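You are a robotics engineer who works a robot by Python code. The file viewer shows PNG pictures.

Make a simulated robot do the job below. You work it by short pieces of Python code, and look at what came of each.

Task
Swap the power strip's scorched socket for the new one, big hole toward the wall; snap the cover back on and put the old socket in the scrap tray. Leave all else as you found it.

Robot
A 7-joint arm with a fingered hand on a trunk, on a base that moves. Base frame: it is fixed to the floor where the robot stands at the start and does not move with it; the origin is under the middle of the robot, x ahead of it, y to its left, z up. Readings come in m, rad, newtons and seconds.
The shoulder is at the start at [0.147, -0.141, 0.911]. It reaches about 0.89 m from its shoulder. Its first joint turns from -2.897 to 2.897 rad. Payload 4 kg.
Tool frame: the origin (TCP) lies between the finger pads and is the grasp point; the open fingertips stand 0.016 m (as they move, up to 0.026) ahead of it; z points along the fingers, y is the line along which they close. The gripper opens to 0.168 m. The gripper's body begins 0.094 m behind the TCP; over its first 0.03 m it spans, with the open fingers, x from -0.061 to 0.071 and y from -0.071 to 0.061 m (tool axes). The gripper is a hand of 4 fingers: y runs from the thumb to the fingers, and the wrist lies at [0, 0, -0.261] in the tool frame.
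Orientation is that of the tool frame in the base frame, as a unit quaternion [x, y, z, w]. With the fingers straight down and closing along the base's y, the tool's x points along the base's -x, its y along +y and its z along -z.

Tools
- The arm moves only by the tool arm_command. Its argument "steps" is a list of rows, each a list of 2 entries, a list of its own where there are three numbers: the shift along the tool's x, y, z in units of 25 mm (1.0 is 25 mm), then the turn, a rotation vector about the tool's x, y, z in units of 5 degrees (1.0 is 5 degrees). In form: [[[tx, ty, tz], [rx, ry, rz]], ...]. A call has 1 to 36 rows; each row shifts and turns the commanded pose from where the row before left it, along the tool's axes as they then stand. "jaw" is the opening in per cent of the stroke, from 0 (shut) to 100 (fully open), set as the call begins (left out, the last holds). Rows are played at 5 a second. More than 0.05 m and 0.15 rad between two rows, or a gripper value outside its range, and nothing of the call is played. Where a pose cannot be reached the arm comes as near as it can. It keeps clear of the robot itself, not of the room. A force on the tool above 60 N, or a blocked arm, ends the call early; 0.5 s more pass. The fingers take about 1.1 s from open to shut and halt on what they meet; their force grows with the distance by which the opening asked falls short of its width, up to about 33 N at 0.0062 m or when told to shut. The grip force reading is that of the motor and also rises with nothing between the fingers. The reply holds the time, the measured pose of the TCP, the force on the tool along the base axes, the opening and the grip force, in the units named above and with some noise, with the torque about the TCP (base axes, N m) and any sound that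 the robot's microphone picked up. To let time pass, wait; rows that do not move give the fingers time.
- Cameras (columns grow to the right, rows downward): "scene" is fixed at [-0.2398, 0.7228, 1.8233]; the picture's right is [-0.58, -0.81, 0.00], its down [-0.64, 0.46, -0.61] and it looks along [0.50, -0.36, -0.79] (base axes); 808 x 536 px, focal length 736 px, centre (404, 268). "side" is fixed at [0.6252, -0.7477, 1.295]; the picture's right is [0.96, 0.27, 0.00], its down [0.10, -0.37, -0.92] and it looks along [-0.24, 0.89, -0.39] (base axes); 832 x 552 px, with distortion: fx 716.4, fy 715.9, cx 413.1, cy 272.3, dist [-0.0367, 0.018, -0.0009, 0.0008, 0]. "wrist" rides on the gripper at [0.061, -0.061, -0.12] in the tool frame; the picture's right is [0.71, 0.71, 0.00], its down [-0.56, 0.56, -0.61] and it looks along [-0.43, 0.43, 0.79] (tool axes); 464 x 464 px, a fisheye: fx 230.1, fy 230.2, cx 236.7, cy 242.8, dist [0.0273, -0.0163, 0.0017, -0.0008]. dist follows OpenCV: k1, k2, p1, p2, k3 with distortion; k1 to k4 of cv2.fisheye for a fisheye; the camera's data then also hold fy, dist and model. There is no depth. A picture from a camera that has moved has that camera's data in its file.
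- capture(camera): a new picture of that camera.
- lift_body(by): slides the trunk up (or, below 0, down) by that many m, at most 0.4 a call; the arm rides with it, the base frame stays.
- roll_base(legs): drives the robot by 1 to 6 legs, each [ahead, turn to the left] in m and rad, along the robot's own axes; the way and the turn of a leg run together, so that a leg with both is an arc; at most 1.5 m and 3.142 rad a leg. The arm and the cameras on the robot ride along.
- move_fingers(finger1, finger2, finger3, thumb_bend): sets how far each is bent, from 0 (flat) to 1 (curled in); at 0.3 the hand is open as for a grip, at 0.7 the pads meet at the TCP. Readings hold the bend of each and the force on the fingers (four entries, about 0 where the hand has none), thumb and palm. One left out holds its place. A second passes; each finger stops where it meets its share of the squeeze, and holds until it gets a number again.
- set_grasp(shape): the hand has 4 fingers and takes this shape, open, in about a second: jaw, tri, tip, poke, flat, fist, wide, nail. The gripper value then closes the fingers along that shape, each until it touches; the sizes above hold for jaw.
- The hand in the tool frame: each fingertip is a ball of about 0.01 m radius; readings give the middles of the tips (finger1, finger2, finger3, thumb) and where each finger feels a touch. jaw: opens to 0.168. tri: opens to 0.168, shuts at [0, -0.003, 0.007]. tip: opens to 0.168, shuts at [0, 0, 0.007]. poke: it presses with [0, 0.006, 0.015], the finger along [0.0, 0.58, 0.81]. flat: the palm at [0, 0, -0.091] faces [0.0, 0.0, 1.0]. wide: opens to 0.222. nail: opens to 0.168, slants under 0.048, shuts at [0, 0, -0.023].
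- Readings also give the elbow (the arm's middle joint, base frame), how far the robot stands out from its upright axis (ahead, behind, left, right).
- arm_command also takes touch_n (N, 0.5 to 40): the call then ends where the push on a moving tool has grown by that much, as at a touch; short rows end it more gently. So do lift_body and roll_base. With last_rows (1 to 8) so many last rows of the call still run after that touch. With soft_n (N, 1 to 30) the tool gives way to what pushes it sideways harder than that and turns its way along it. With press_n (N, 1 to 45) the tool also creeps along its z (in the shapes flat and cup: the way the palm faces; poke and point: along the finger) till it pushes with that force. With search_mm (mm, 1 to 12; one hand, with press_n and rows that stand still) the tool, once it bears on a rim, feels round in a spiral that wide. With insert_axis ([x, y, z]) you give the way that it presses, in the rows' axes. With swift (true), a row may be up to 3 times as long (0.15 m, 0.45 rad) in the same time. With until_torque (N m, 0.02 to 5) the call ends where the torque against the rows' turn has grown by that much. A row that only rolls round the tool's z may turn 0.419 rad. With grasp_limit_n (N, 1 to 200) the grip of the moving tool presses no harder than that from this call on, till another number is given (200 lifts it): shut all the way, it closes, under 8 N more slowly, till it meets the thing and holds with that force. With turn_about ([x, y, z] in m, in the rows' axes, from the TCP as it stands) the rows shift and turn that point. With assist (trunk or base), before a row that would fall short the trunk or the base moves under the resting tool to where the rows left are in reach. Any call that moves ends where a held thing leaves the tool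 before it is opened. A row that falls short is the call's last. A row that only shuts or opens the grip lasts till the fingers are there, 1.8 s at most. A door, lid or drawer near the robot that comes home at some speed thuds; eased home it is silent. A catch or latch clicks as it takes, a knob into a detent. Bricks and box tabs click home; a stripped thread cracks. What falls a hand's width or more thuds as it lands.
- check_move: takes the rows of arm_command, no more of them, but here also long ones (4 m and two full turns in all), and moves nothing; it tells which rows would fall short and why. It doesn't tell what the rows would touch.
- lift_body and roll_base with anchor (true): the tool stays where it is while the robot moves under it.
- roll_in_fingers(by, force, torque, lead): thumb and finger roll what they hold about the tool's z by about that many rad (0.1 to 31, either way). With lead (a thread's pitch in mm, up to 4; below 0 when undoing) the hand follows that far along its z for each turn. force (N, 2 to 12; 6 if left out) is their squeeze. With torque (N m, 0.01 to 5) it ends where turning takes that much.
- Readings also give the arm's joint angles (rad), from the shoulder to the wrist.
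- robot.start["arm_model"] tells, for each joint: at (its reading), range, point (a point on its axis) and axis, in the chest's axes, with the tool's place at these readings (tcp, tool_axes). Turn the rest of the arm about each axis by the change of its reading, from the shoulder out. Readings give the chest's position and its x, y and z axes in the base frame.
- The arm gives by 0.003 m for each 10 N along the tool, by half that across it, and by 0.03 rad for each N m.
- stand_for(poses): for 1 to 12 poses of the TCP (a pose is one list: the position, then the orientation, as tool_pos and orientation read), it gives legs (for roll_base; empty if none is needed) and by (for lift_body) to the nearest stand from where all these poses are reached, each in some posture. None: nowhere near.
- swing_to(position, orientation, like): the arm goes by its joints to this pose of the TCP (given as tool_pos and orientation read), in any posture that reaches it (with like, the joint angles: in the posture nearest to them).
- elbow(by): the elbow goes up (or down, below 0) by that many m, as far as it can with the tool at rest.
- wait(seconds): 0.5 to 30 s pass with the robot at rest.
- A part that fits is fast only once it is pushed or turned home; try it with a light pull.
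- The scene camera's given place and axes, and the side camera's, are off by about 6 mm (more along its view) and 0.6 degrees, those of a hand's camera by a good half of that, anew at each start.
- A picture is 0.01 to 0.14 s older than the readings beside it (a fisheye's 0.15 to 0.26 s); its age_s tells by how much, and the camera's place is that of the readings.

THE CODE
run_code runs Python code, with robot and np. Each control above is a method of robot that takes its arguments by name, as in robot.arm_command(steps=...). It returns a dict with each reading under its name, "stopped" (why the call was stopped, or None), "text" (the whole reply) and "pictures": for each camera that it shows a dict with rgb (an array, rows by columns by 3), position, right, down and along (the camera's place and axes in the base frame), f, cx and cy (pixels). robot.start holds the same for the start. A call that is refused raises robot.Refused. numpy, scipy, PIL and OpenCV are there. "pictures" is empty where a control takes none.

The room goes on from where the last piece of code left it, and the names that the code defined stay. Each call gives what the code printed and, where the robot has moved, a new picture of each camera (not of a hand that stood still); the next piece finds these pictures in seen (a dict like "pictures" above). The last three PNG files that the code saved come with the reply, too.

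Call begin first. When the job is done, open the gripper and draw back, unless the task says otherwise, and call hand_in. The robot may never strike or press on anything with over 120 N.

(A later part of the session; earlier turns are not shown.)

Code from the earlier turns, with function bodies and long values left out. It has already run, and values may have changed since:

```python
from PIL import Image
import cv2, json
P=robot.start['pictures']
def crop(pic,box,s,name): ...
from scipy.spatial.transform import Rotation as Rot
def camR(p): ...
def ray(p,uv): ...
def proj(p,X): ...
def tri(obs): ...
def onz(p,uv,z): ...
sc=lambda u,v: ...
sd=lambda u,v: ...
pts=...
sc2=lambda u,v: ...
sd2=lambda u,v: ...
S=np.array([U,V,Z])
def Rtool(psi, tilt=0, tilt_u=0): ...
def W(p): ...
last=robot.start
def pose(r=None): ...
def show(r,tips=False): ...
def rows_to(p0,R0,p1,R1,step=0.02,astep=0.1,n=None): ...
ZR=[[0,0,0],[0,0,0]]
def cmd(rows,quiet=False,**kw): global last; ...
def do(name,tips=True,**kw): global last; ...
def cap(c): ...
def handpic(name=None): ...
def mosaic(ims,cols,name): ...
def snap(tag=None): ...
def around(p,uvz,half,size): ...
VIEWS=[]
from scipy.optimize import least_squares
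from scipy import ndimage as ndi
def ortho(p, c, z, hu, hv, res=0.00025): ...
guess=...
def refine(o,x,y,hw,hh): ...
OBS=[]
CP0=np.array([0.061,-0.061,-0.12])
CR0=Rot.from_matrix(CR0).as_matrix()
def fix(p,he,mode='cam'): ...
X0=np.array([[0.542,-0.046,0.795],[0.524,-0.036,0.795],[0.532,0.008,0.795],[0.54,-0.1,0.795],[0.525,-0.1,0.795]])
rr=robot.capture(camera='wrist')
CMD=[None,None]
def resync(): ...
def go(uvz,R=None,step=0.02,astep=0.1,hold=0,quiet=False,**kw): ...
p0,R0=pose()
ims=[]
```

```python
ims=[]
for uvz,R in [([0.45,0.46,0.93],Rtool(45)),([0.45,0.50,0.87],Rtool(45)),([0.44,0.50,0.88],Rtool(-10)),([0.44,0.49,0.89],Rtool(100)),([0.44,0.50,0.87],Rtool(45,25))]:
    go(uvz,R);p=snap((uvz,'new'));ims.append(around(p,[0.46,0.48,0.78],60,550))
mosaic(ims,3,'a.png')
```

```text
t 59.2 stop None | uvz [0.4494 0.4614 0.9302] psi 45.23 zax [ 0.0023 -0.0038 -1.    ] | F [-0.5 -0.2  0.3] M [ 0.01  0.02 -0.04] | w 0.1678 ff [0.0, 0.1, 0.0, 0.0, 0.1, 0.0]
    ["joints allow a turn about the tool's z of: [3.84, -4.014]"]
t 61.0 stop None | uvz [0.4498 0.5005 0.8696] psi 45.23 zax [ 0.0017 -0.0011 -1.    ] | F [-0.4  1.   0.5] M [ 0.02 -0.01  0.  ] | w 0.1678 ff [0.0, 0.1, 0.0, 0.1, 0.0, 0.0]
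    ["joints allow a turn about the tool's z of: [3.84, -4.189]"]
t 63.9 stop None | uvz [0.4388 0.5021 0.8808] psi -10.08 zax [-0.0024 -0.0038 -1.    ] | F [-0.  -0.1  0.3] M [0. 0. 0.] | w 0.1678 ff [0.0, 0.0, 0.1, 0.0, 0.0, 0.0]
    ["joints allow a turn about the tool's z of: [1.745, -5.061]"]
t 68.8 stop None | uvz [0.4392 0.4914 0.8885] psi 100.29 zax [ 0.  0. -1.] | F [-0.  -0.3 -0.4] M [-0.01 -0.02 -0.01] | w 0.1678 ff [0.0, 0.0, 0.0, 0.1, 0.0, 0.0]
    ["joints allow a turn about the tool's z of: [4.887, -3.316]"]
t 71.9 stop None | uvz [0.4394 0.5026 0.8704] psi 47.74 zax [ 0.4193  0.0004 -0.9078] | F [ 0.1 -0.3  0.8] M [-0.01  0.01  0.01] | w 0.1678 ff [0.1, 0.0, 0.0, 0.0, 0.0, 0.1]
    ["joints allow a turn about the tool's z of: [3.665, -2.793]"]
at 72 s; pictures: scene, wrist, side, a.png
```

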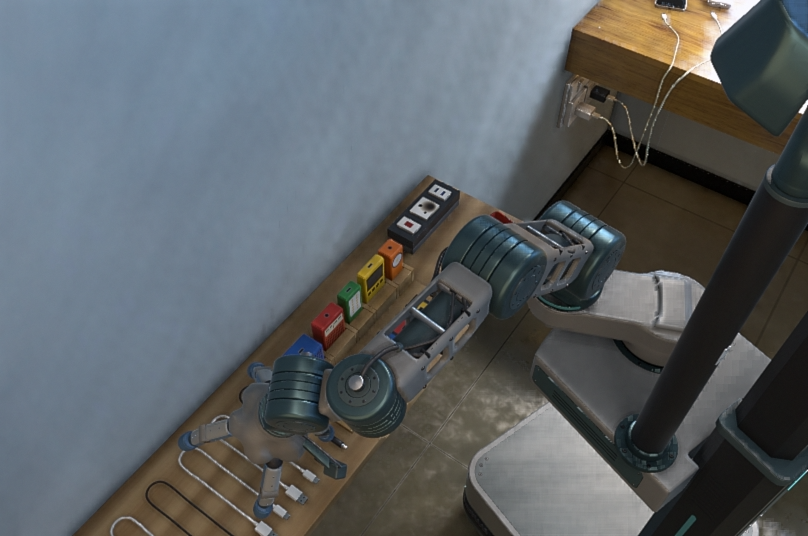

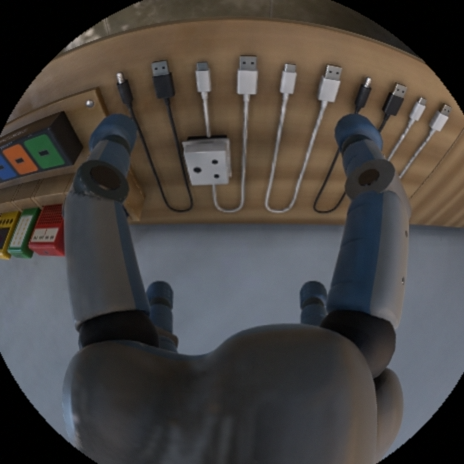

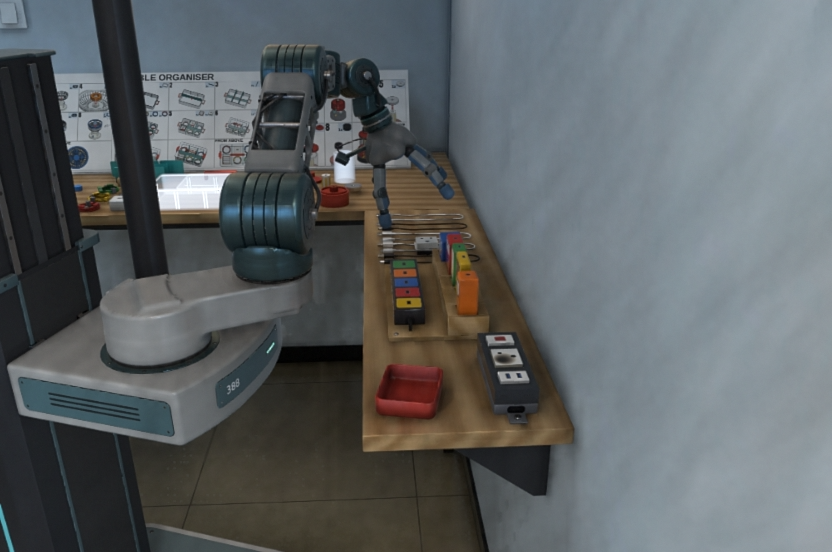

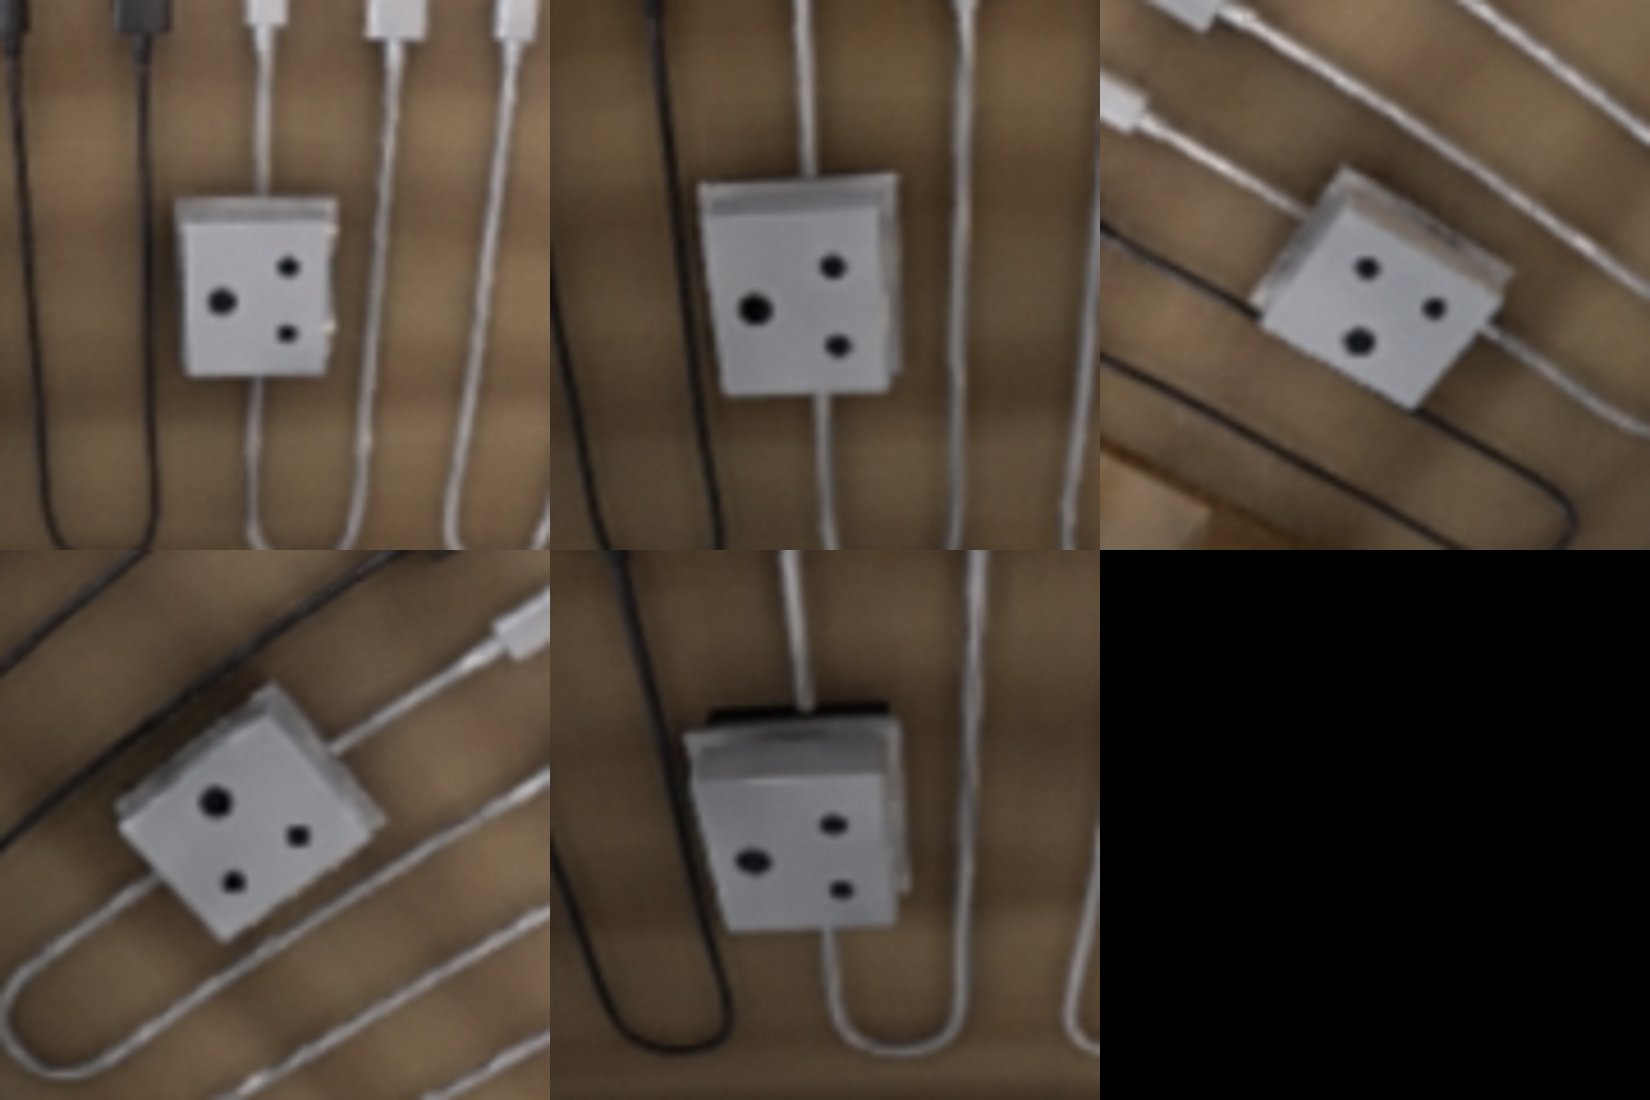

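```python
print(len(VIEWS))
# points: 0 big,1 small,2 switch,3 usb wall,4 usb front, 5 new big,6 new small front,7 new small wall, 8 screw+v, 9 screw -v, 10 board screw -v,11 board screw +v, 12 orange hole, 13 green slot, 14 yellow slot
def blob(p,uv,r,dark=True,s=8):
    x0,y0=int(round(uv[0]))-r-2,int(round(uv[1]))-r-2;n=2*r+5
    w=p['rgb'][y0:y0+n,x0:x0+n,1].astype(np.float32);w=cv2.resize(w,None,fx=s,fy=s,interpolation=cv2.INTER_CUBIC)
    if not dark:w=-w
    yy,xx=np.mgrid[:n*s,:n*s];cx,cy=(uv[0]-x0+.5)*s-.5,(uv[1]-y0+.5)*s-.5
    ins=np.hypot(xx-cx,yy-cy)<r*s
    t=(w[ins].min()+np.percentile(w[ins],80))/2
    lab,_=ndi.label(w<t);k=lab[int(cy),int(cx)]
    if k==0:return np.array(uv)
    y,x=ndi.center_of_mass(lab==k);o=np.array([x0+(x+.5)/s-.5,y0+(y+.5)/s-.5])
    return o if np.linalg.norm(o-uv)<1.5 else np.array(uv)
def from_around(p,uvz,half,size,xy):
    c=proj(p,W(uvz))[0];x0,y0=int(c[0]-half),int(c[1]-half);s=size/(2*half)
    return np.array([x0+(xy[0]%size+.5)/s-.5,y0+(xy[1]%size+.5)/s-.5])
g={12:[(222,302),(288,267),(287,333)],13:[(755,310),(832,267),(838,346)],14:[(1359,342),(1367,268),(1434,308)],15:[(216,802),(298,836),(234,882)],16:[(753,861),(833,825),(841,890)]}
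OBS=[o for o in OBS if o[0]<10 and o[1]<5]
for i,l in g.items():
    for j,xy in enumerate(l):
        OBS.append((i,5+j,blob(VIEWS[i],from_around(VIEWS[i],[0.46,0.48,0.78],60,550,xy),5)))
for i,j,xy in [(4,9,(250,42)),(5,9,(992,95)),(7,8,(289,649)),(8,8,(692,690))]:
    OBS.append((i,j,from_around(VIEWS[i],[0.53,-0.0345,0.78],110,550,xy)))
f8=lambda x,y:np.array([(x%800+.5)*464/800-.5,(y+.5)*464/800-.5])
for i,j,xy in [(10,8,(424,370)),(10,10,(499,190)),(11,11,(1370,196)),(10,13,(753,275)),(11,13,(1305,224)),(11,14,(1062,228)),(10,12,(538,403)),(10,0,(307,406)),(10,2,(373,394))]:
    OBS.append((i,j,f8(*xy)))
OBS.append((16,11,np.array([89.,103.])));OBS.append((16,13,np.array([42.,153.])))
OBS.append((0,12,from_around(VIEWS[0],[0.53,-0.0345,0.78],130,780,(741,131))))
OBS.append((0,8,from_around(VIEWS[0],[0.53,-0.0345,0.78],130,780,(532,260))))
sc=lambda u,v:np.array((370+(u+.5)/6-.5,160+(v+.5)/6-.5));sd=lambda u,v:np.array((360+(u+.5)/5-.5,310+(v+.5)/5-.5))
sc2=lambda u,v:np.array((200+(u+.5)/6-.5,370+(v+.5)/6-.5));sd2=lambda u,v:np.array((370+(u+.5)/9-.5,200+(v+.5)/9-.5))
FO={'scene':{0:sc(301,272),1:sc(331,316),2:sc(234,385),3:sc(400,181),4:sc(438,200),5:sc2(432,388),6:sc2(415,461),7:sc2(358,421),11:sc2(900,317),12:sc(120,525),13:sc2(956,66),10:np.array([449.3,303.7]),14:np.array([420,310.])},
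'side':{0:sd(766,231),1:sd(698,215),2:sd(700,143),3:sd(796,327),4:sd(740,329),5:sd2(515,371),6:sd2(465,346),7:sd2(549,343),9:sd(789,540),10:sd(181,120),12:sd2(880,670),13:sd2(306,575)}}
X0=np.array([[0.541,-0.046,0.803],[0.524,-0.036,0.803],[0.532,0.006,0.803],[0.539,-0.097,0.803],[0.524,-0.097,0.803],[0.46,0.47,0.79],[0.45,0.485,0.79],[0.47,0.485,0.79],[0.53,0.045,0.76],[0.53,-0.135,0.76],[0.38,0.09,0.765],[0.38,0.38,0.765],[0.495,0.11,0.86],[0.41,0.33,0.79],[0.41,0.15,0.79]])
def avgview(p):
    t,R=p['tcp'];q=dict(p);q['position']=(p['position']+t+R@CP0)/2
    Rc=Rot.from_matrix([camR(p),CR0@R.T]).mean().as_matrix();q['right'],q['down'],q['along']=Rc;return q
AV=[avgview(p) for p in VIEWS];NV=len(AV);NP=len(X0)
def res(x):
    he=x[:6];fs={'scene':x[6:12],'side':x[12:18]};Xs=x[18:18+3*NP].reshape(-1,3)@S;d=x[18+3*NP:].reshape(-1,6)
    qs=[fix(p,he+d[i]) for i,p in enumerate(AV)]
    r=[(proj(qs[i],Xs[j])[0]-uv)/(0.2 if j<8 and i not in(10,11) else 0.5) for i,j,uv in OBS]
    for k in FO:
        q=fix(P[k],fs[k]);r+=[(proj(q,Xs[j])[0]-uv)/0.4 for j,uv in FO[k].items()]
    return np.r_[np.concatenate(r),he[:3]/.003,he[3:]/.006,x[6:9]/.006,x[9:12]/.01,x[12:15]/.006,x[15:18]/.01,(d[:,:3]/.0005).ravel(),(d[:,3:]/.001).ravel()]
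s=least_squares(res,np.r_[np.zeros(18),X0.ravel(),np.zeros(6*NV)],x_scale=0.001,loss='soft_l1',f_scale=2)
HE=s.x[:6];FS={'scene':s.x[6:12],'side':s.x[12:18]};XS=s.x[18:18+3*NP].reshape(-1,3);DV=s.x[18+3*NP:].reshape(-1,6)
print(HE,FS);print(XS);print(np.sqrt(np.mean(s.fun**2)),np.abs(s.fun).max());print(DV*1000)
CV=[fix(p,HE+DV[i]) for i,p in enumerate(AV)]
```

```text
17
[-0.0001 -0.0003  0.0001  0.0011 -0.0033 -0.0031] {'scene': array([-0.0018,  0.0005,  0.0092, -0.0118, -0.0019, -0.0007]), 'side': array([-0.0019, -0.0033,  0.0025,  0.0042, -0.0025, -0.0021])}
[[ 0.5415 -0.0454  0.8019]
 [ 0.5244 -0.0358  0.8019]
 [ 0.5324  0.0068  0.8019]
 [ 0.5393 -0.0972  0.8022]
 [ 0.5245 -0.0972  0.8022]
 [ 0.4644  0.4651  0.7852]
 [ 0.4545  0.4825  0.7853]
 [ 0.4735  0.4828  0.7853]
 [ 0.5323  0.0466  0.7666]
 [ 0.532  -0.1369  0.7624]
 [ 0.3843  0.0945  0.7687]
 [ 0.3861  0.3751  0.7678]
 [ 0.4978  0.112   0.8604]
 [ 0.4088  0.319   0.7961]
 [ 0.4092  0.1491  0.7914]]
0.41028060232619323 1.7248207541412626
[[ 0.1492  0.4736  0.393   0.5963 -0.1836  0.0195]
 [-0.1186 -0.0261 -0.1093  0.0464  0.1396 -0.0084]
 [-0.2088 -0.4161  0.2238 -0.3049  0.0962 -0.1289]
 [ 0.2519 -0.3683  0.1562 -0.3899 -0.27    0.0924]
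 [-0.413   0.2588 -0.7535  0.2464  0.372   0.2254]
 [ 0.0112 -0.0257 -0.1129 -0.063   0.1303 -0.0079]
 [ 0.1099 -0.1828  0.213  -0.1642 -0.0903 -0.1932]
 [-0.3311  0.5531  0.0301  0.5222  0.3926 -0.1425]
 [-0.1709 -0.1615 -0.0702 -0.201   0.2227  0.0526]
 [ 0.8098  0.2183  0.0031  0.1983 -0.6932  0.1762]
 [ 0.2019 -0.1849 -0.0877 -0.3355 -0.4328 -0.1466]
 [-0.2469 -0.1951 -0.1998 -0.2956  0.3207  0.0706]
 [-0.1531 -0.0351 -0.0167 -0.0469  0.1687  0.0382]
 [ 0.5982 -0.2571  0.0235 -0.2276 -0.47   -0.1162]
 [ 0.0631  0.1869  0.0074  0.1801 -0.0612 -0.0244]
 [-0.0678  0.2637  0.0748  0.2549  0.0484  0.0638]
 [-0.2839 -0.0449  0.111   0.0416  0.1779 -0.0537]]
at 72 s; pictures: none, as the robot has not moved
```

```python
def C(p):
    "corrected camera"
    if p.get('model')=='fisheye':
        return fix(avgview(p) if 'tcp' in p else p,HE)
    return fix(p,FS['side' if p.get('model')=='radial' else 'scene'])
PS,PD=C(P['scene']),C(P['side'])
for k,(a,b) in pts.items():
    X,e=tri([(PS,sc(*a)),(PD,sd(*b))]);print(k,S@X,e)
def onplane(p,uv,axis,val):
    o,d=ray(p,uv);o=S@o;d=S@d;return o+d*(val-o[axis])/d[axis]
for nm,xy in [('cover bottom l',(672,470)),('cover bottom r',(891,466)),('base bottom l',(672,518)),('base bottom r',(886,513)),('cover top l',(678,405)),('cover top r',(893,398))]:
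    print(nm,onplane(PD,sd(*xy),1,-0.1257))
def grid(o,us,vs,step=0.01,lab=2):
    o=o.copy();res=us[0]-us[1]
    for k in range(int(np.ceil(us[-1]/step)),int(us[0]/step)+1):
        y=int(round((us[0]-k*step)/res));cv2.line(o,(0,y),(14,y),(0,255,0),1)
        if k%lab==0:cv2.putText(o,'%.3f'%(k*step),(16,y+4),0,0.4,(0,255,0),1)
    for k in range(int(np.ceil(vs[-1]/step)),int(np.floor(vs[0]/step))+1):
        x=int(round((vs[0]-k*step)/res));cv2.line(o,(x,0),(x,14),(0,255,0),1)
        if k%lab==0:cv2.putText(o,'%.3f'%(k*step),(x-20,26),0,0.4,(0,255,0),1)
    return o
ims=[Image.fromarray(grid(*ortho(p,[0.47,-0.02],0.757,0.16,0.17,0.0004))) for p in [CV[10],CV[9],CV[7],PS]]
mosaic(ims,2,'a.png')
```

```text
table corner front [ 0.3322 -0.1587  0.7591] [0.0007, 0.0007]
table corner wall [ 0.5992 -0.1591  0.7583] [0.0001, 0.0001]
cover -y front [ 0.5036 -0.1252  0.7973] [0.0003, 0.0003]
cover -y wall [ 0.5602 -0.1247  0.7967] [0.0006, 0.0006]
cover +y front [0.5038 0.0348 0.797 ] [0.0006, 0.0006]
cover +y wall [0.5609 0.0349 0.7963] [0.0004, 0.0004]
bighole [ 0.542  -0.0453  0.802 ] [0.0004, 0.0004]
smallhole [ 0.5242 -0.0353  0.8019] [0.0, 0.0]
switch [0.5322 0.0063 0.8023] [0.0001, 0.0001]
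sock a [ 0.5128 -0.0674  0.8011] [0.0, 0.0]
sock b [ 0.5506 -0.0674  0.8023] [0.0003, 0.0003]
sock c [ 0.5509 -0.0233  0.8019] [0.0004, 0.0004]
sock d [ 0.5133 -0.0241  0.8022] [0.0001, 0.0001]
cover bottom l [ 0.5025 -0.1257  0.7777]
cover bottom r [ 0.5604 -0.1257  0.7763]
base bottom l [ 0.5032 -0.1257  0.7629]
base bottom r [ 0.5601 -0.1257  0.7617]
cover top l [ 0.5032 -0.1257  0.7975]
cover top r [ 0.5594 -0.1257  0.7971]
at 72 s; pictures: a.png
```

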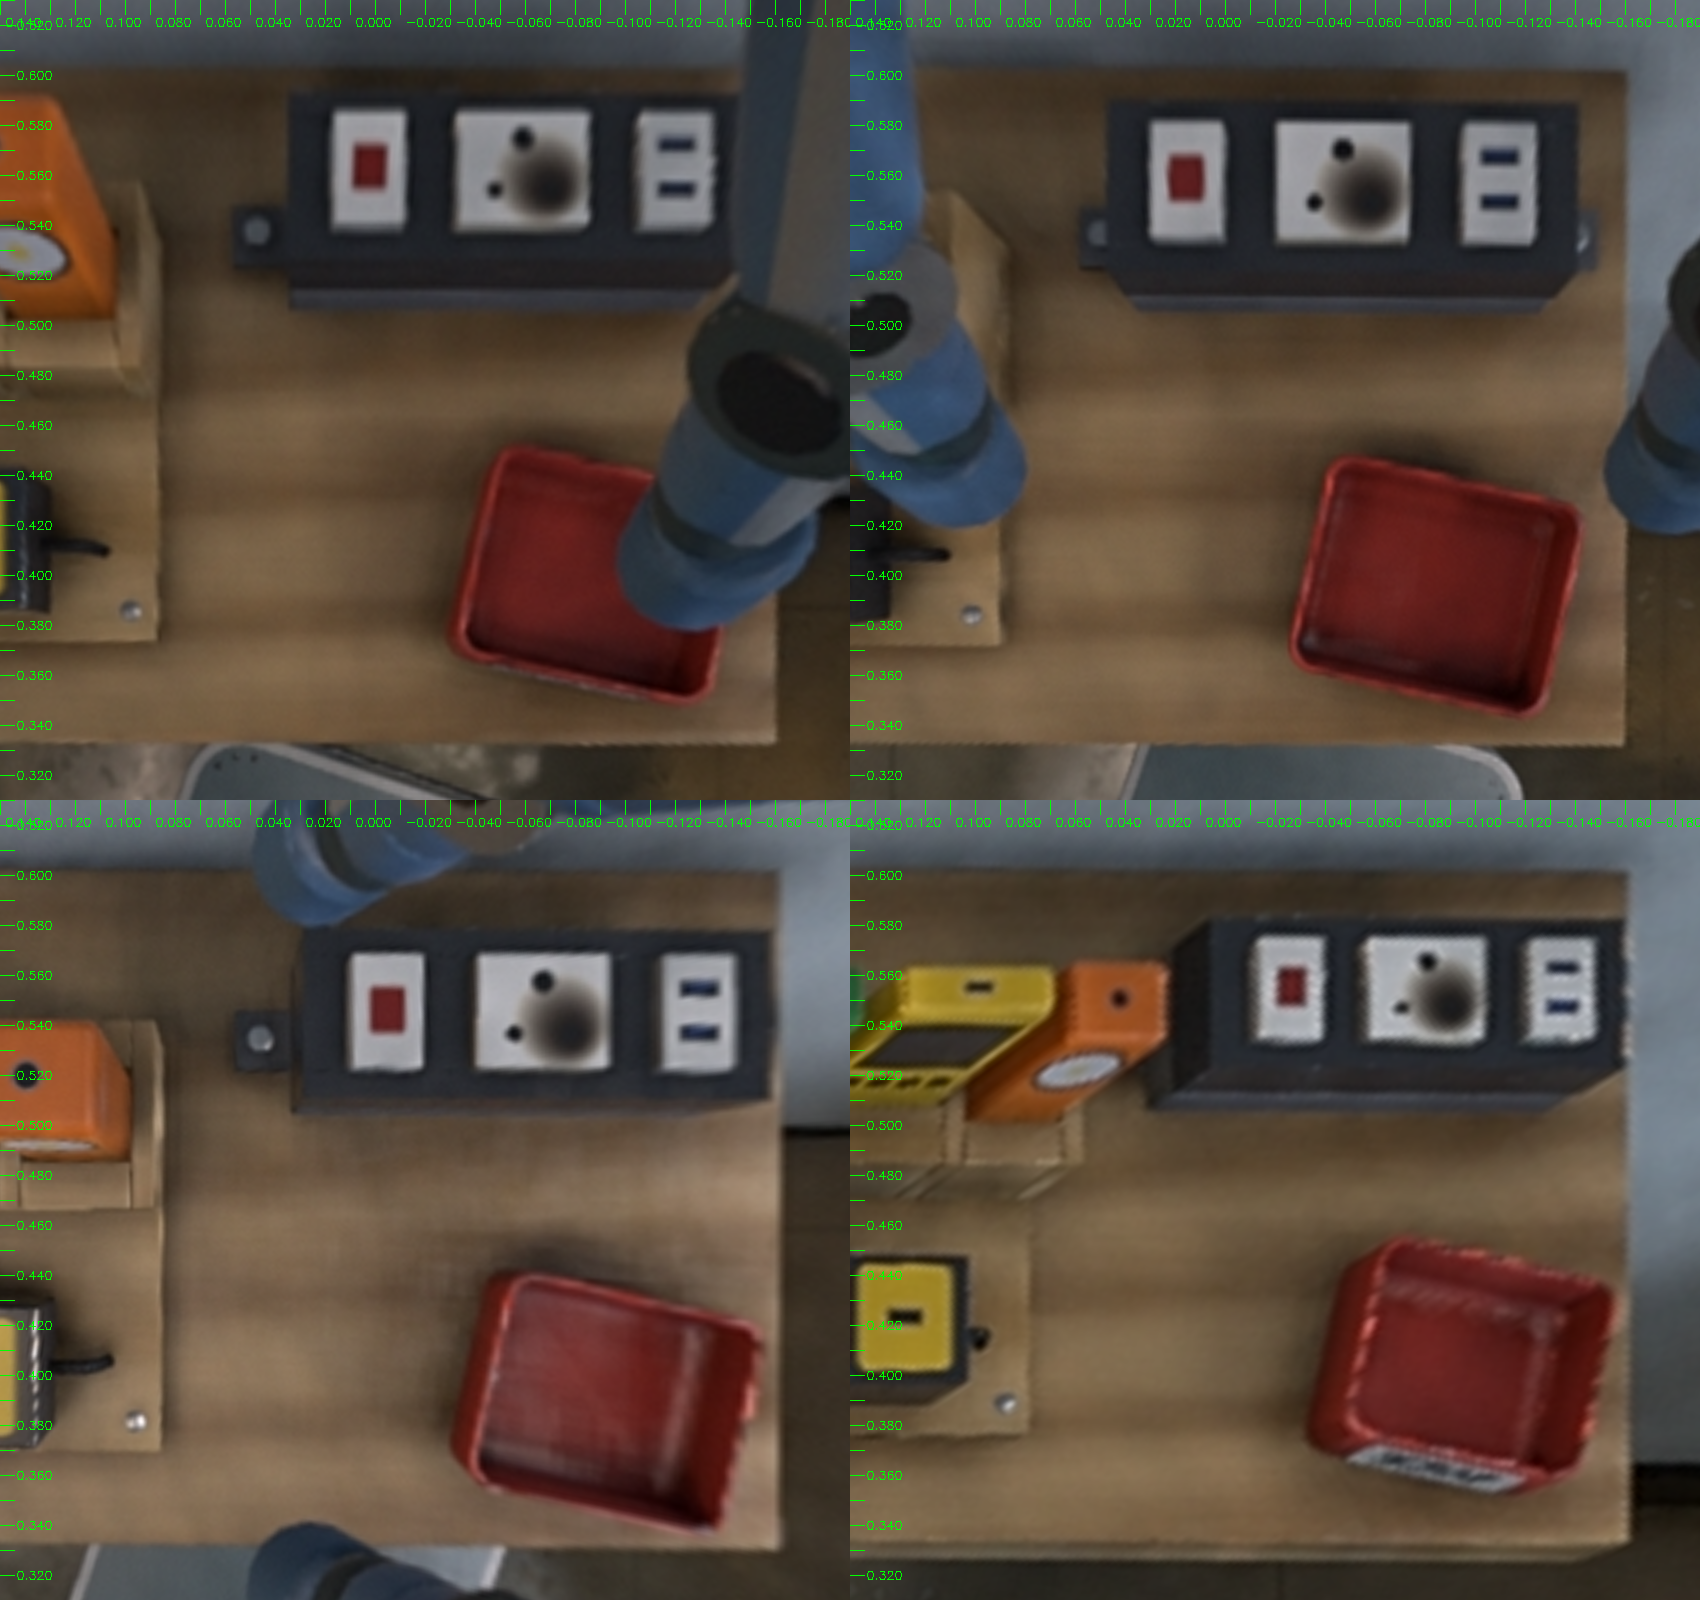

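```python
go([0.44,0.49,0.95],Rtool(45))
go([0.45,0.0,0.95],Rtool(45),jaw=61)
go([0.50,-0.0452,0.86],Rtool(45))
r=go([0.520,-0.0452,0.84],step=0.01,hold=2);show(r,True)
r=go([0.532,-0.0452,0.84],step=0.001,touch_n=2.5);show(r,True)
r=do('wait',seconds=0.6)
p,im=handpic();im.resize((1000,1000)).save('a.png')
```

```text
t 74.2 stop None | uvz [0.4388 0.492  0.9498] psi 44.87 zax [ 0.0011  0.0017 -1.    ] | F [-0.3 -0.2 -0.5] M [-0.02  0.05  0.01] | w 0.1678 ff [0.1, 0.0, 0.0, 0.0, 0.1, 0.0]
    ["joints allow a turn about the tool's z of: [3.142, -3.491]"]
t 79.7 stop None | uvz [0.4478 0.0028 0.9507] psi 44.99 zax [ 0.0038  0.0023 -1.    ] | F [-0.4 -0.4  1. ] M [ 0.   -0.02  0.03] | w 0.1014 ff [0.0, 0.0, 0.0, 0.1, 0.0, 0.1]
    ["joints allow a turn about the tool's z of: [4.014, -2.443]"]
t 81.4 stop None | uvz [ 0.4975 -0.0431  0.8593] psi 44.99 zax [ 0.0038  0.0023 -1.    ] | F [-0.2  0.3 -1.1] M [-0.01 -0.02 -0.03] | w 0.1014 ff [0.0, 0.1, 0.0, 0.0, 0.0, 0.0]
    ["joints allow a turn about the tool's z of: [4.189, -2.269]"]
t 82.6 stop None | uvz [ 0.5167 -0.0413  0.8393] psi 44.87 zax [ 0.0028  0.0006 -1.    ] | F [ 0.1  0.3 -0.2] M [-0.01 -0.04  0.  ] | w 0.1014 ff [0.0, 0.0, 0.1, 0.1, 0.1, 0.0]
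    ['mean force: [0.03, -0.04, -0.59]', "joints allow a turn about the tool's z of: [4.189, -2.269]"]
t 82.6 stop None | uvz [ 0.5167 -0.0413  0.8393] psi 44.87 zax [ 0.0028  0.0006 -1.    ] | F [ 0.1  0.3 -0.2] M [-0.01 -0.04  0.  ] | w 0.1014 ff [0.0, 0.0, 0.1, 0.1, 0.1, 0.0]
    ['mean force: [0.03, -0.04, -0.59]', "joints allow a turn about the tool's z of: [4.189, -2.269]"]
   bend [0.46, 0.46, 0.46, 0.45] tips [[0.0606, -0.0001, 0.0069], [-0.0004, 0.0599, 0.0068], [-0.06, 0.0, 0.0066], [0.0002, -0.0602, 0.0066]] q [-0.471, 0.293, 0.058, 2.176, 0.0, 0.906, -0.937]
t 85.3 stop None | uvz [ 0.5314 -0.0439  0.8406] psi 44.87 zax [ 0.0028  0.0006 -1.    ] | F [-0.8  0.6  0.2] M [-0.    0.05  0.02] | w 0.1014 ff [0.1, 0.0, 0.1, 0.0, 0.1, 0.1]
    ["joints allow a turn about the tool's z of: [4.189, -2.269]"]
t 85.3 stop None | uvz [ 0.5314 -0.0439  0.8406] psi 44.87 zax [ 0.0028  0.0006 -1.    ] | F [-0.8  0.6  0.2] M [-0.    0.05  0.02] | w 0.1014 ff [0.1, 0.0, 0.1, 0.0, 0.1, 0.1]
    ["joints allow a turn about the tool's z of: [4.189, -2.269]"]
   bend [0.46, 0.46, 0.46, 0.45] tips [[0.0606, -0.0001, 0.0069], [-0.0004, 0.0599, 0.0068], [-0.06, 0.0, 0.0066], [0.0002, -0.0602, 0.0066]] q [-0.466, 0.283, 0.101, 2.119, 0.0, 0.92, -0.932]
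t 85.9 stop None | uvz [ 0.5312 -0.0438  0.8405] psi 44.87 zax [ 0.0028  0.0006 -1.    ] | F [ 0.2  0.7 -0.3] M [-0.    0.02  0.01] | w 0.1014 ff [0.0, 0.0, 0.1, 0.0, 0.0, 0.1]
    ['mean force: [-0.22, 0.12, -0.49]']
   bend [0.46, 0.46, 0.46, 0.45] tips [[0.0606, -0.0001, 0.0069], [-0.0004, 0.0599, 0.0068], [-0.06, 0.0, 0.0066], [0.0002, -0.0602, 0.0066]] q [-0.466, 0.283, 0.099, 2.119, 0.0, 0.92, -0.932]
at 86 s; pictures: scene, wrist, side, a.png
```

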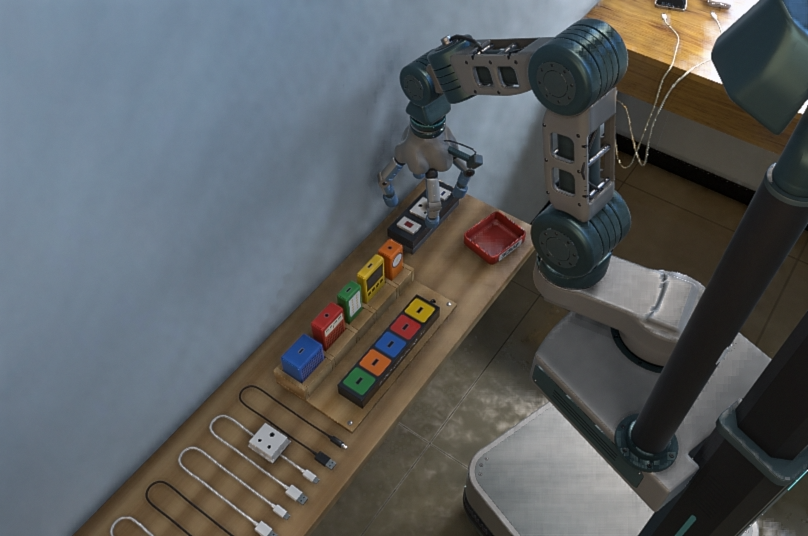

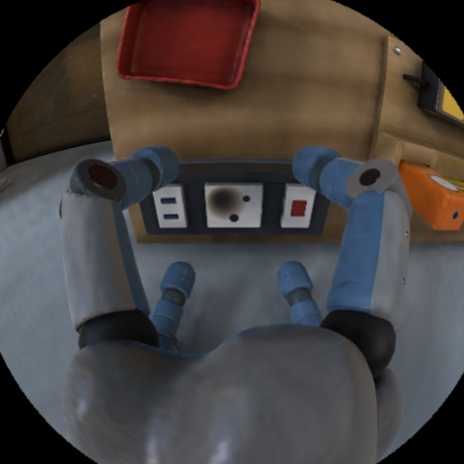

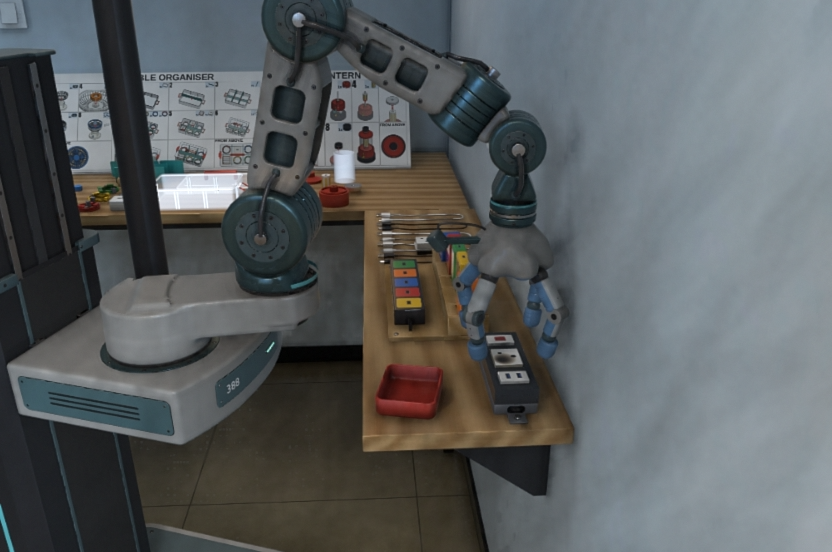

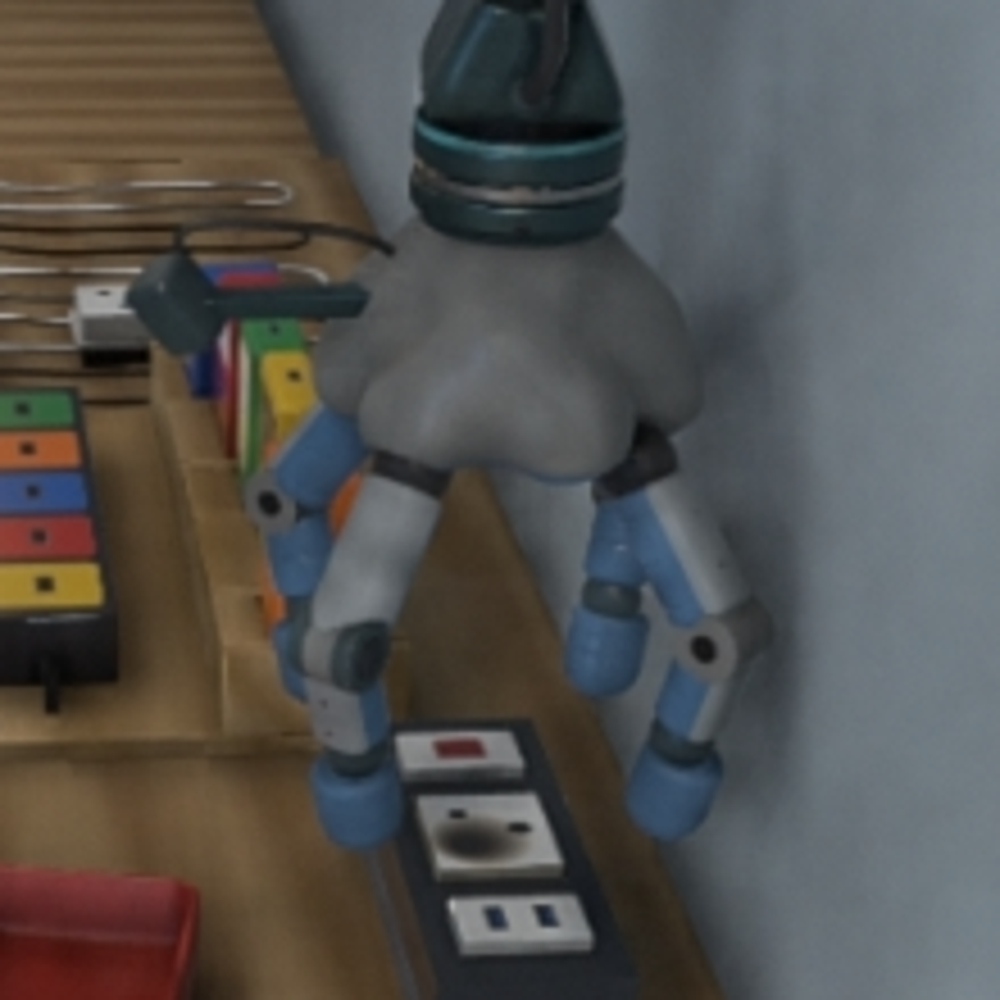

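```python
r=go([0.528,-0.0452,0.84],step=0.002,jaw=66,hold=3);show(r,True)
r=go([0.548,-0.0452,0.84],step=0.0008,touch_n=2.5);show(r,True)
print(r['text'])
pw=S@pose()[0]
r=go([0.528,-0.0452,0.84],Rtool(45),step=0.004,hold=2)
```

```text
t 87.2 stop None | uvz [ 0.5252 -0.0424  0.8402] psi 44.87 zax [ 0.0028  0.0006 -1.    ] | F [-0.2 -0.2 -0.1] M [ 0.01 -0.01  0.04] | w 0.1095 ff [0.1, 0.0, 0.1, 0.2, 0.0, 0.0]
    ['mean force: [0.12, 0.13, 0.02]', "joints allow a turn about the tool's z of: [4.189, -2.269]"]
t 87.2 stop None | uvz [ 0.5252 -0.0424  0.8402] psi 44.87 zax [ 0.0028  0.0006 -1.    ] | F [-0.2 -0.2 -0.1] M [ 0.01 -0.01  0.04] | w 0.1095 ff [0.1, 0.0, 0.1, 0.2, 0.0, 0.0]
    ['mean force: [0.12, 0.13, 0.02]', "joints allow a turn about the tool's z of: [4.189, -2.269]"]
   bend [0.44, 0.44, 0.44, 0.44] tips [[0.0647, 0.0, 0.0066], [-0.0005, 0.0656, 0.0068], [-0.0642, 0.0002, 0.0069], [0.0003, -0.0645, 0.0057]] q [-0.468, 0.284, 0.086, 2.14, 0.0, 0.915, -0.932]
t 91.1 stop stopped in row 17: the force on the tool changed by as much as was asked; the commanded pose now lies on the row's line, as far along as the tool got | uvz [ 0.5369 -0.0432  0.84  ] psi 44.87 zax [ 0.0028  0.0006 -1.    ] | F [-0.5 -0.  -0.3] M [-0.02 -0.02 -0.05] | w 0.1096 ff [0.0, 0.1, 0.7, 0.0, 0.0, 0.0]
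    ['touch: [-, -, [-0.0858, 0.0076, -0.0514], -]', "joints allow a turn about the tool's z of: [4.014, -2.269]", "stopped in row 17: the force on the tool changed by as much as was asked; the commanded pose now lies on the row's line, as far along as the tool got"]
t 91.1 stop stopped in row 17: the force on the tool changed by as much as was asked; the commanded pose now lies on the row's line, as far along as the tool got | uvz [ 0.5369 -0.0432  0.84  ] psi 44.87 zax [ 0.0028  0.0006 -1.    ] | F [-0.5 -0.  -0.3] M [-0.02 -0.02 -0.05] | w 0.1096 ff [0.0, 0.1, 0.7, 0.0, 0.0, 0.0]
    ['touch: [-, -, [-0.0858, 0.0076, -0.0514], -]', "joints allow a turn about the tool's z of: [4.014, -2.269]", "stopped in row 17: the force on the tool changed by as much as was asked; the commanded pose now lies on the row's line, as far along as the tool got"]
   bend [0.44, 0.44, 0.44, 0.44] tips [[0.0647, 0.0, 0.0066], [-0.0005, 0.0656, 0.0068], [-0.0642, 0.0002, 0.0069], [0.0003, -0.0645, 0.0057]] q [-0.466, 0.276, 0.117, 2.098, 0.0, 0.923, -0.925]
time: 91.1
tool_pos: [0.5217, 0.1339, 0.84]
orientation: [0.226, 0.974, 0.001, 0.001]
force: [-0.5, -0.2, -0.3]
moment: [-0.01, -0.02, -0.05]
gripper_width: 0.1096
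finger_force: 0.0
shape: jaw
bend: [0.44, 0.44, 0.44, 0.44]
finger forces: [0.0, 0.1, 0.7, 0.0, 0.0, 0.0]
fingertips: [[0.0647, 0.0, 0.0066], [-0.0005, 0.0656, 0.0068], [-0.0642, 0.0002, 0.0069], [0.0003, -0.0645, 0.0057]]
touch: [-, -, [-0.0858, 0.0076, -0.0514], -]
joint angles: [-0.466, 0.276, 0.117, 2.098, 0.0, 0.923, -0.925]
elbow: [0.2762, 0.0883, 1.2438]
joints allow a turn about the tool's z of: [4.014, -2.269]
trunk travel left (down, up): [-0.473, 0.117]
robot x, y, heading: [0.0012, -0.0005, -0.0]
stands out: [0.61, 0.255, 0.267, 0.267]
chest position: [-0.0, -0.0008, 0.9875]
chest axes: [[1.0, 0.0, 0.0], [0.0, 1.0, -0.0001], [0.0, 0.0001, 1.0]]
stopped in row 17: the force on the tool changed by as much as was asked; the commanded pose now lies on the row's line, as far along as the tool got
t 92.2 stop None | uvz [ 0.5271 -0.0459  0.8408] psi 44.87 zax [ 0.0028  0.0006 -1.    ] | F [-0.7  0.7  0.1] M [-0.02  0.02  0.04] | w 0.1098 ff [0.0, 0.1, 0.0, 0.1, 0.0, 0.0]
    ['mean force: [0.21, -0.18, -0.03]', "joints allow a turn about the tool's z of: [4.189, -2.269]"]
at 92 s; pictures: scene, wrist, side
```

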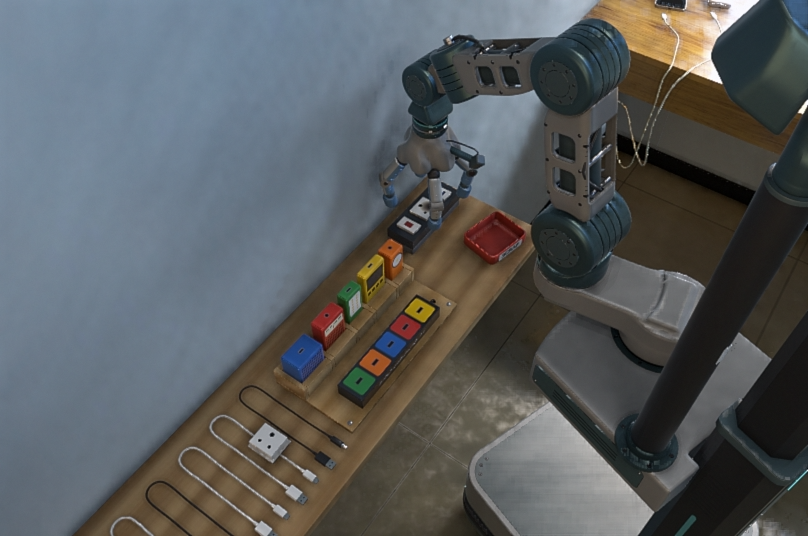

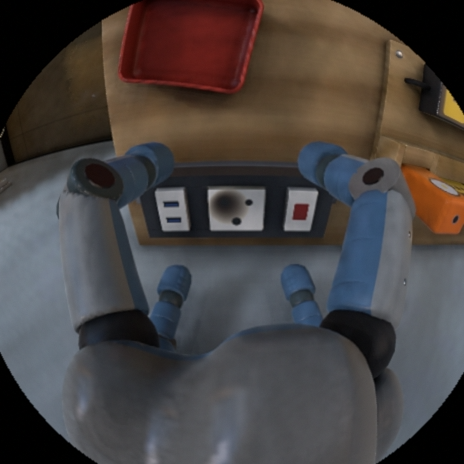

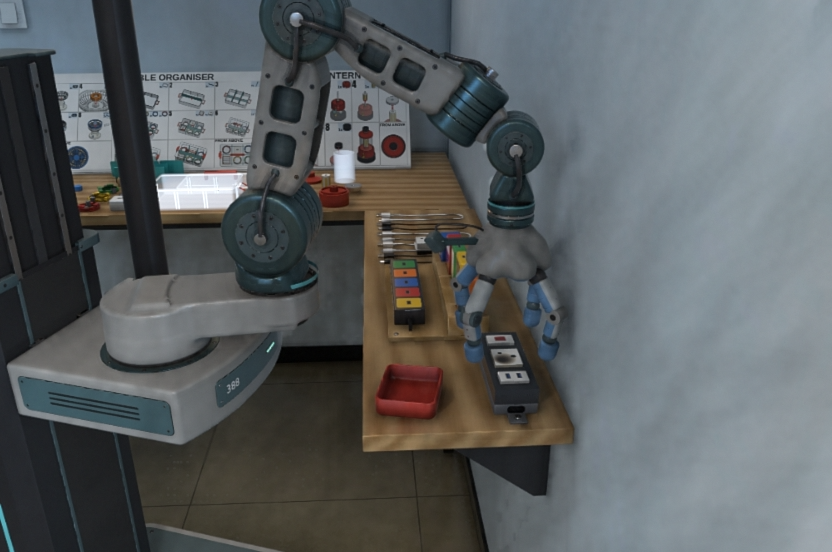

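```python
def meas():
    "TCP estimate: mean of reading and of the wrist camera's place"
    r=robot.wait(seconds=0.5);p=robot.capture(camera='wrist')['pictures']['wrist'];p['tcp']=pose(r)
    global last;last=r
    q=avgview(p);R=(CR0.T@camR(q)).T
    return S@(q['position']-R@CP0),R,p
def servo(uvz,tol=0.0008,n=4,**kw):
    uvz=np.array(uvz,float)
    for i in range(n):
        m,R,p=meas();e=uvz-m
        if np.abs(e).max()<tol:break
        r=go(S@CMD[0]+e*0.9,step=0.002,quiet=True,**kw)
        if r['stopped']:show(r);break
    m,R,p=meas();print('servo',m,'cmd',S@CMD[0],'z',S@R[:,2],'psi %.2f'%np.degrees(np.arctan2((S@R)[1,1],(S@R)[0,1])));return m,R,p
SC=np.array([0.532,-0.0452])
go([0.531,-0.0452,0.822],Rtool(45),step=0.005)
m,R,p=servo([*SC,0.820])
c=S@CMD[0]
r=go([c[0],c[1],c[2]-0.025],step=0.003,touch_n=3)
m,R,p=meas();print(m)
Image.fromarray(p['rgb']).crop((100,110,380,330)).resize((1120,880),Image.BICUBIC).save('a.png')
pp,im=handpic();im.resize((1000,1000)).save('b.png')
```

```text
t 93.3 stop None | uvz [ 0.5297 -0.0446  0.8219] psi 44.87 zax [ 0.  0. -1.] | F [ 0.3 -0.2  0. ] M [-0.02  0.04  0.01] | w 0.1098 ff [0.0, 0.1, 0.0, 0.0, 0.0, 0.1]
    ["joints allow a turn about the tool's z of: [4.189, -2.269]"]
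servo [ 0.5319 -0.0456  0.8199] cmd [ 0.5333 -0.0462  0.8178] z [ 0.0029 -0.0011 -1.    ] psi 44.91
t 100.0 stop None | uvz [ 0.5327 -0.0454  0.7933] psi 44.87 zax [ 0.0028  0.0006 -1.    ] | F [-0.9 -1.1 -0.3] M [0. 0. 0.] | w 0.1098 ff [0.1, 0.0, 0.1, 0.1, 0.1, 0.1]
    ["joints allow a turn about the tool's z of: [4.189, -2.269]"]
[ 0.5326 -0.046   0.7935]
at 100 s; pictures: scene, wrist, side, a.png, b.png
```

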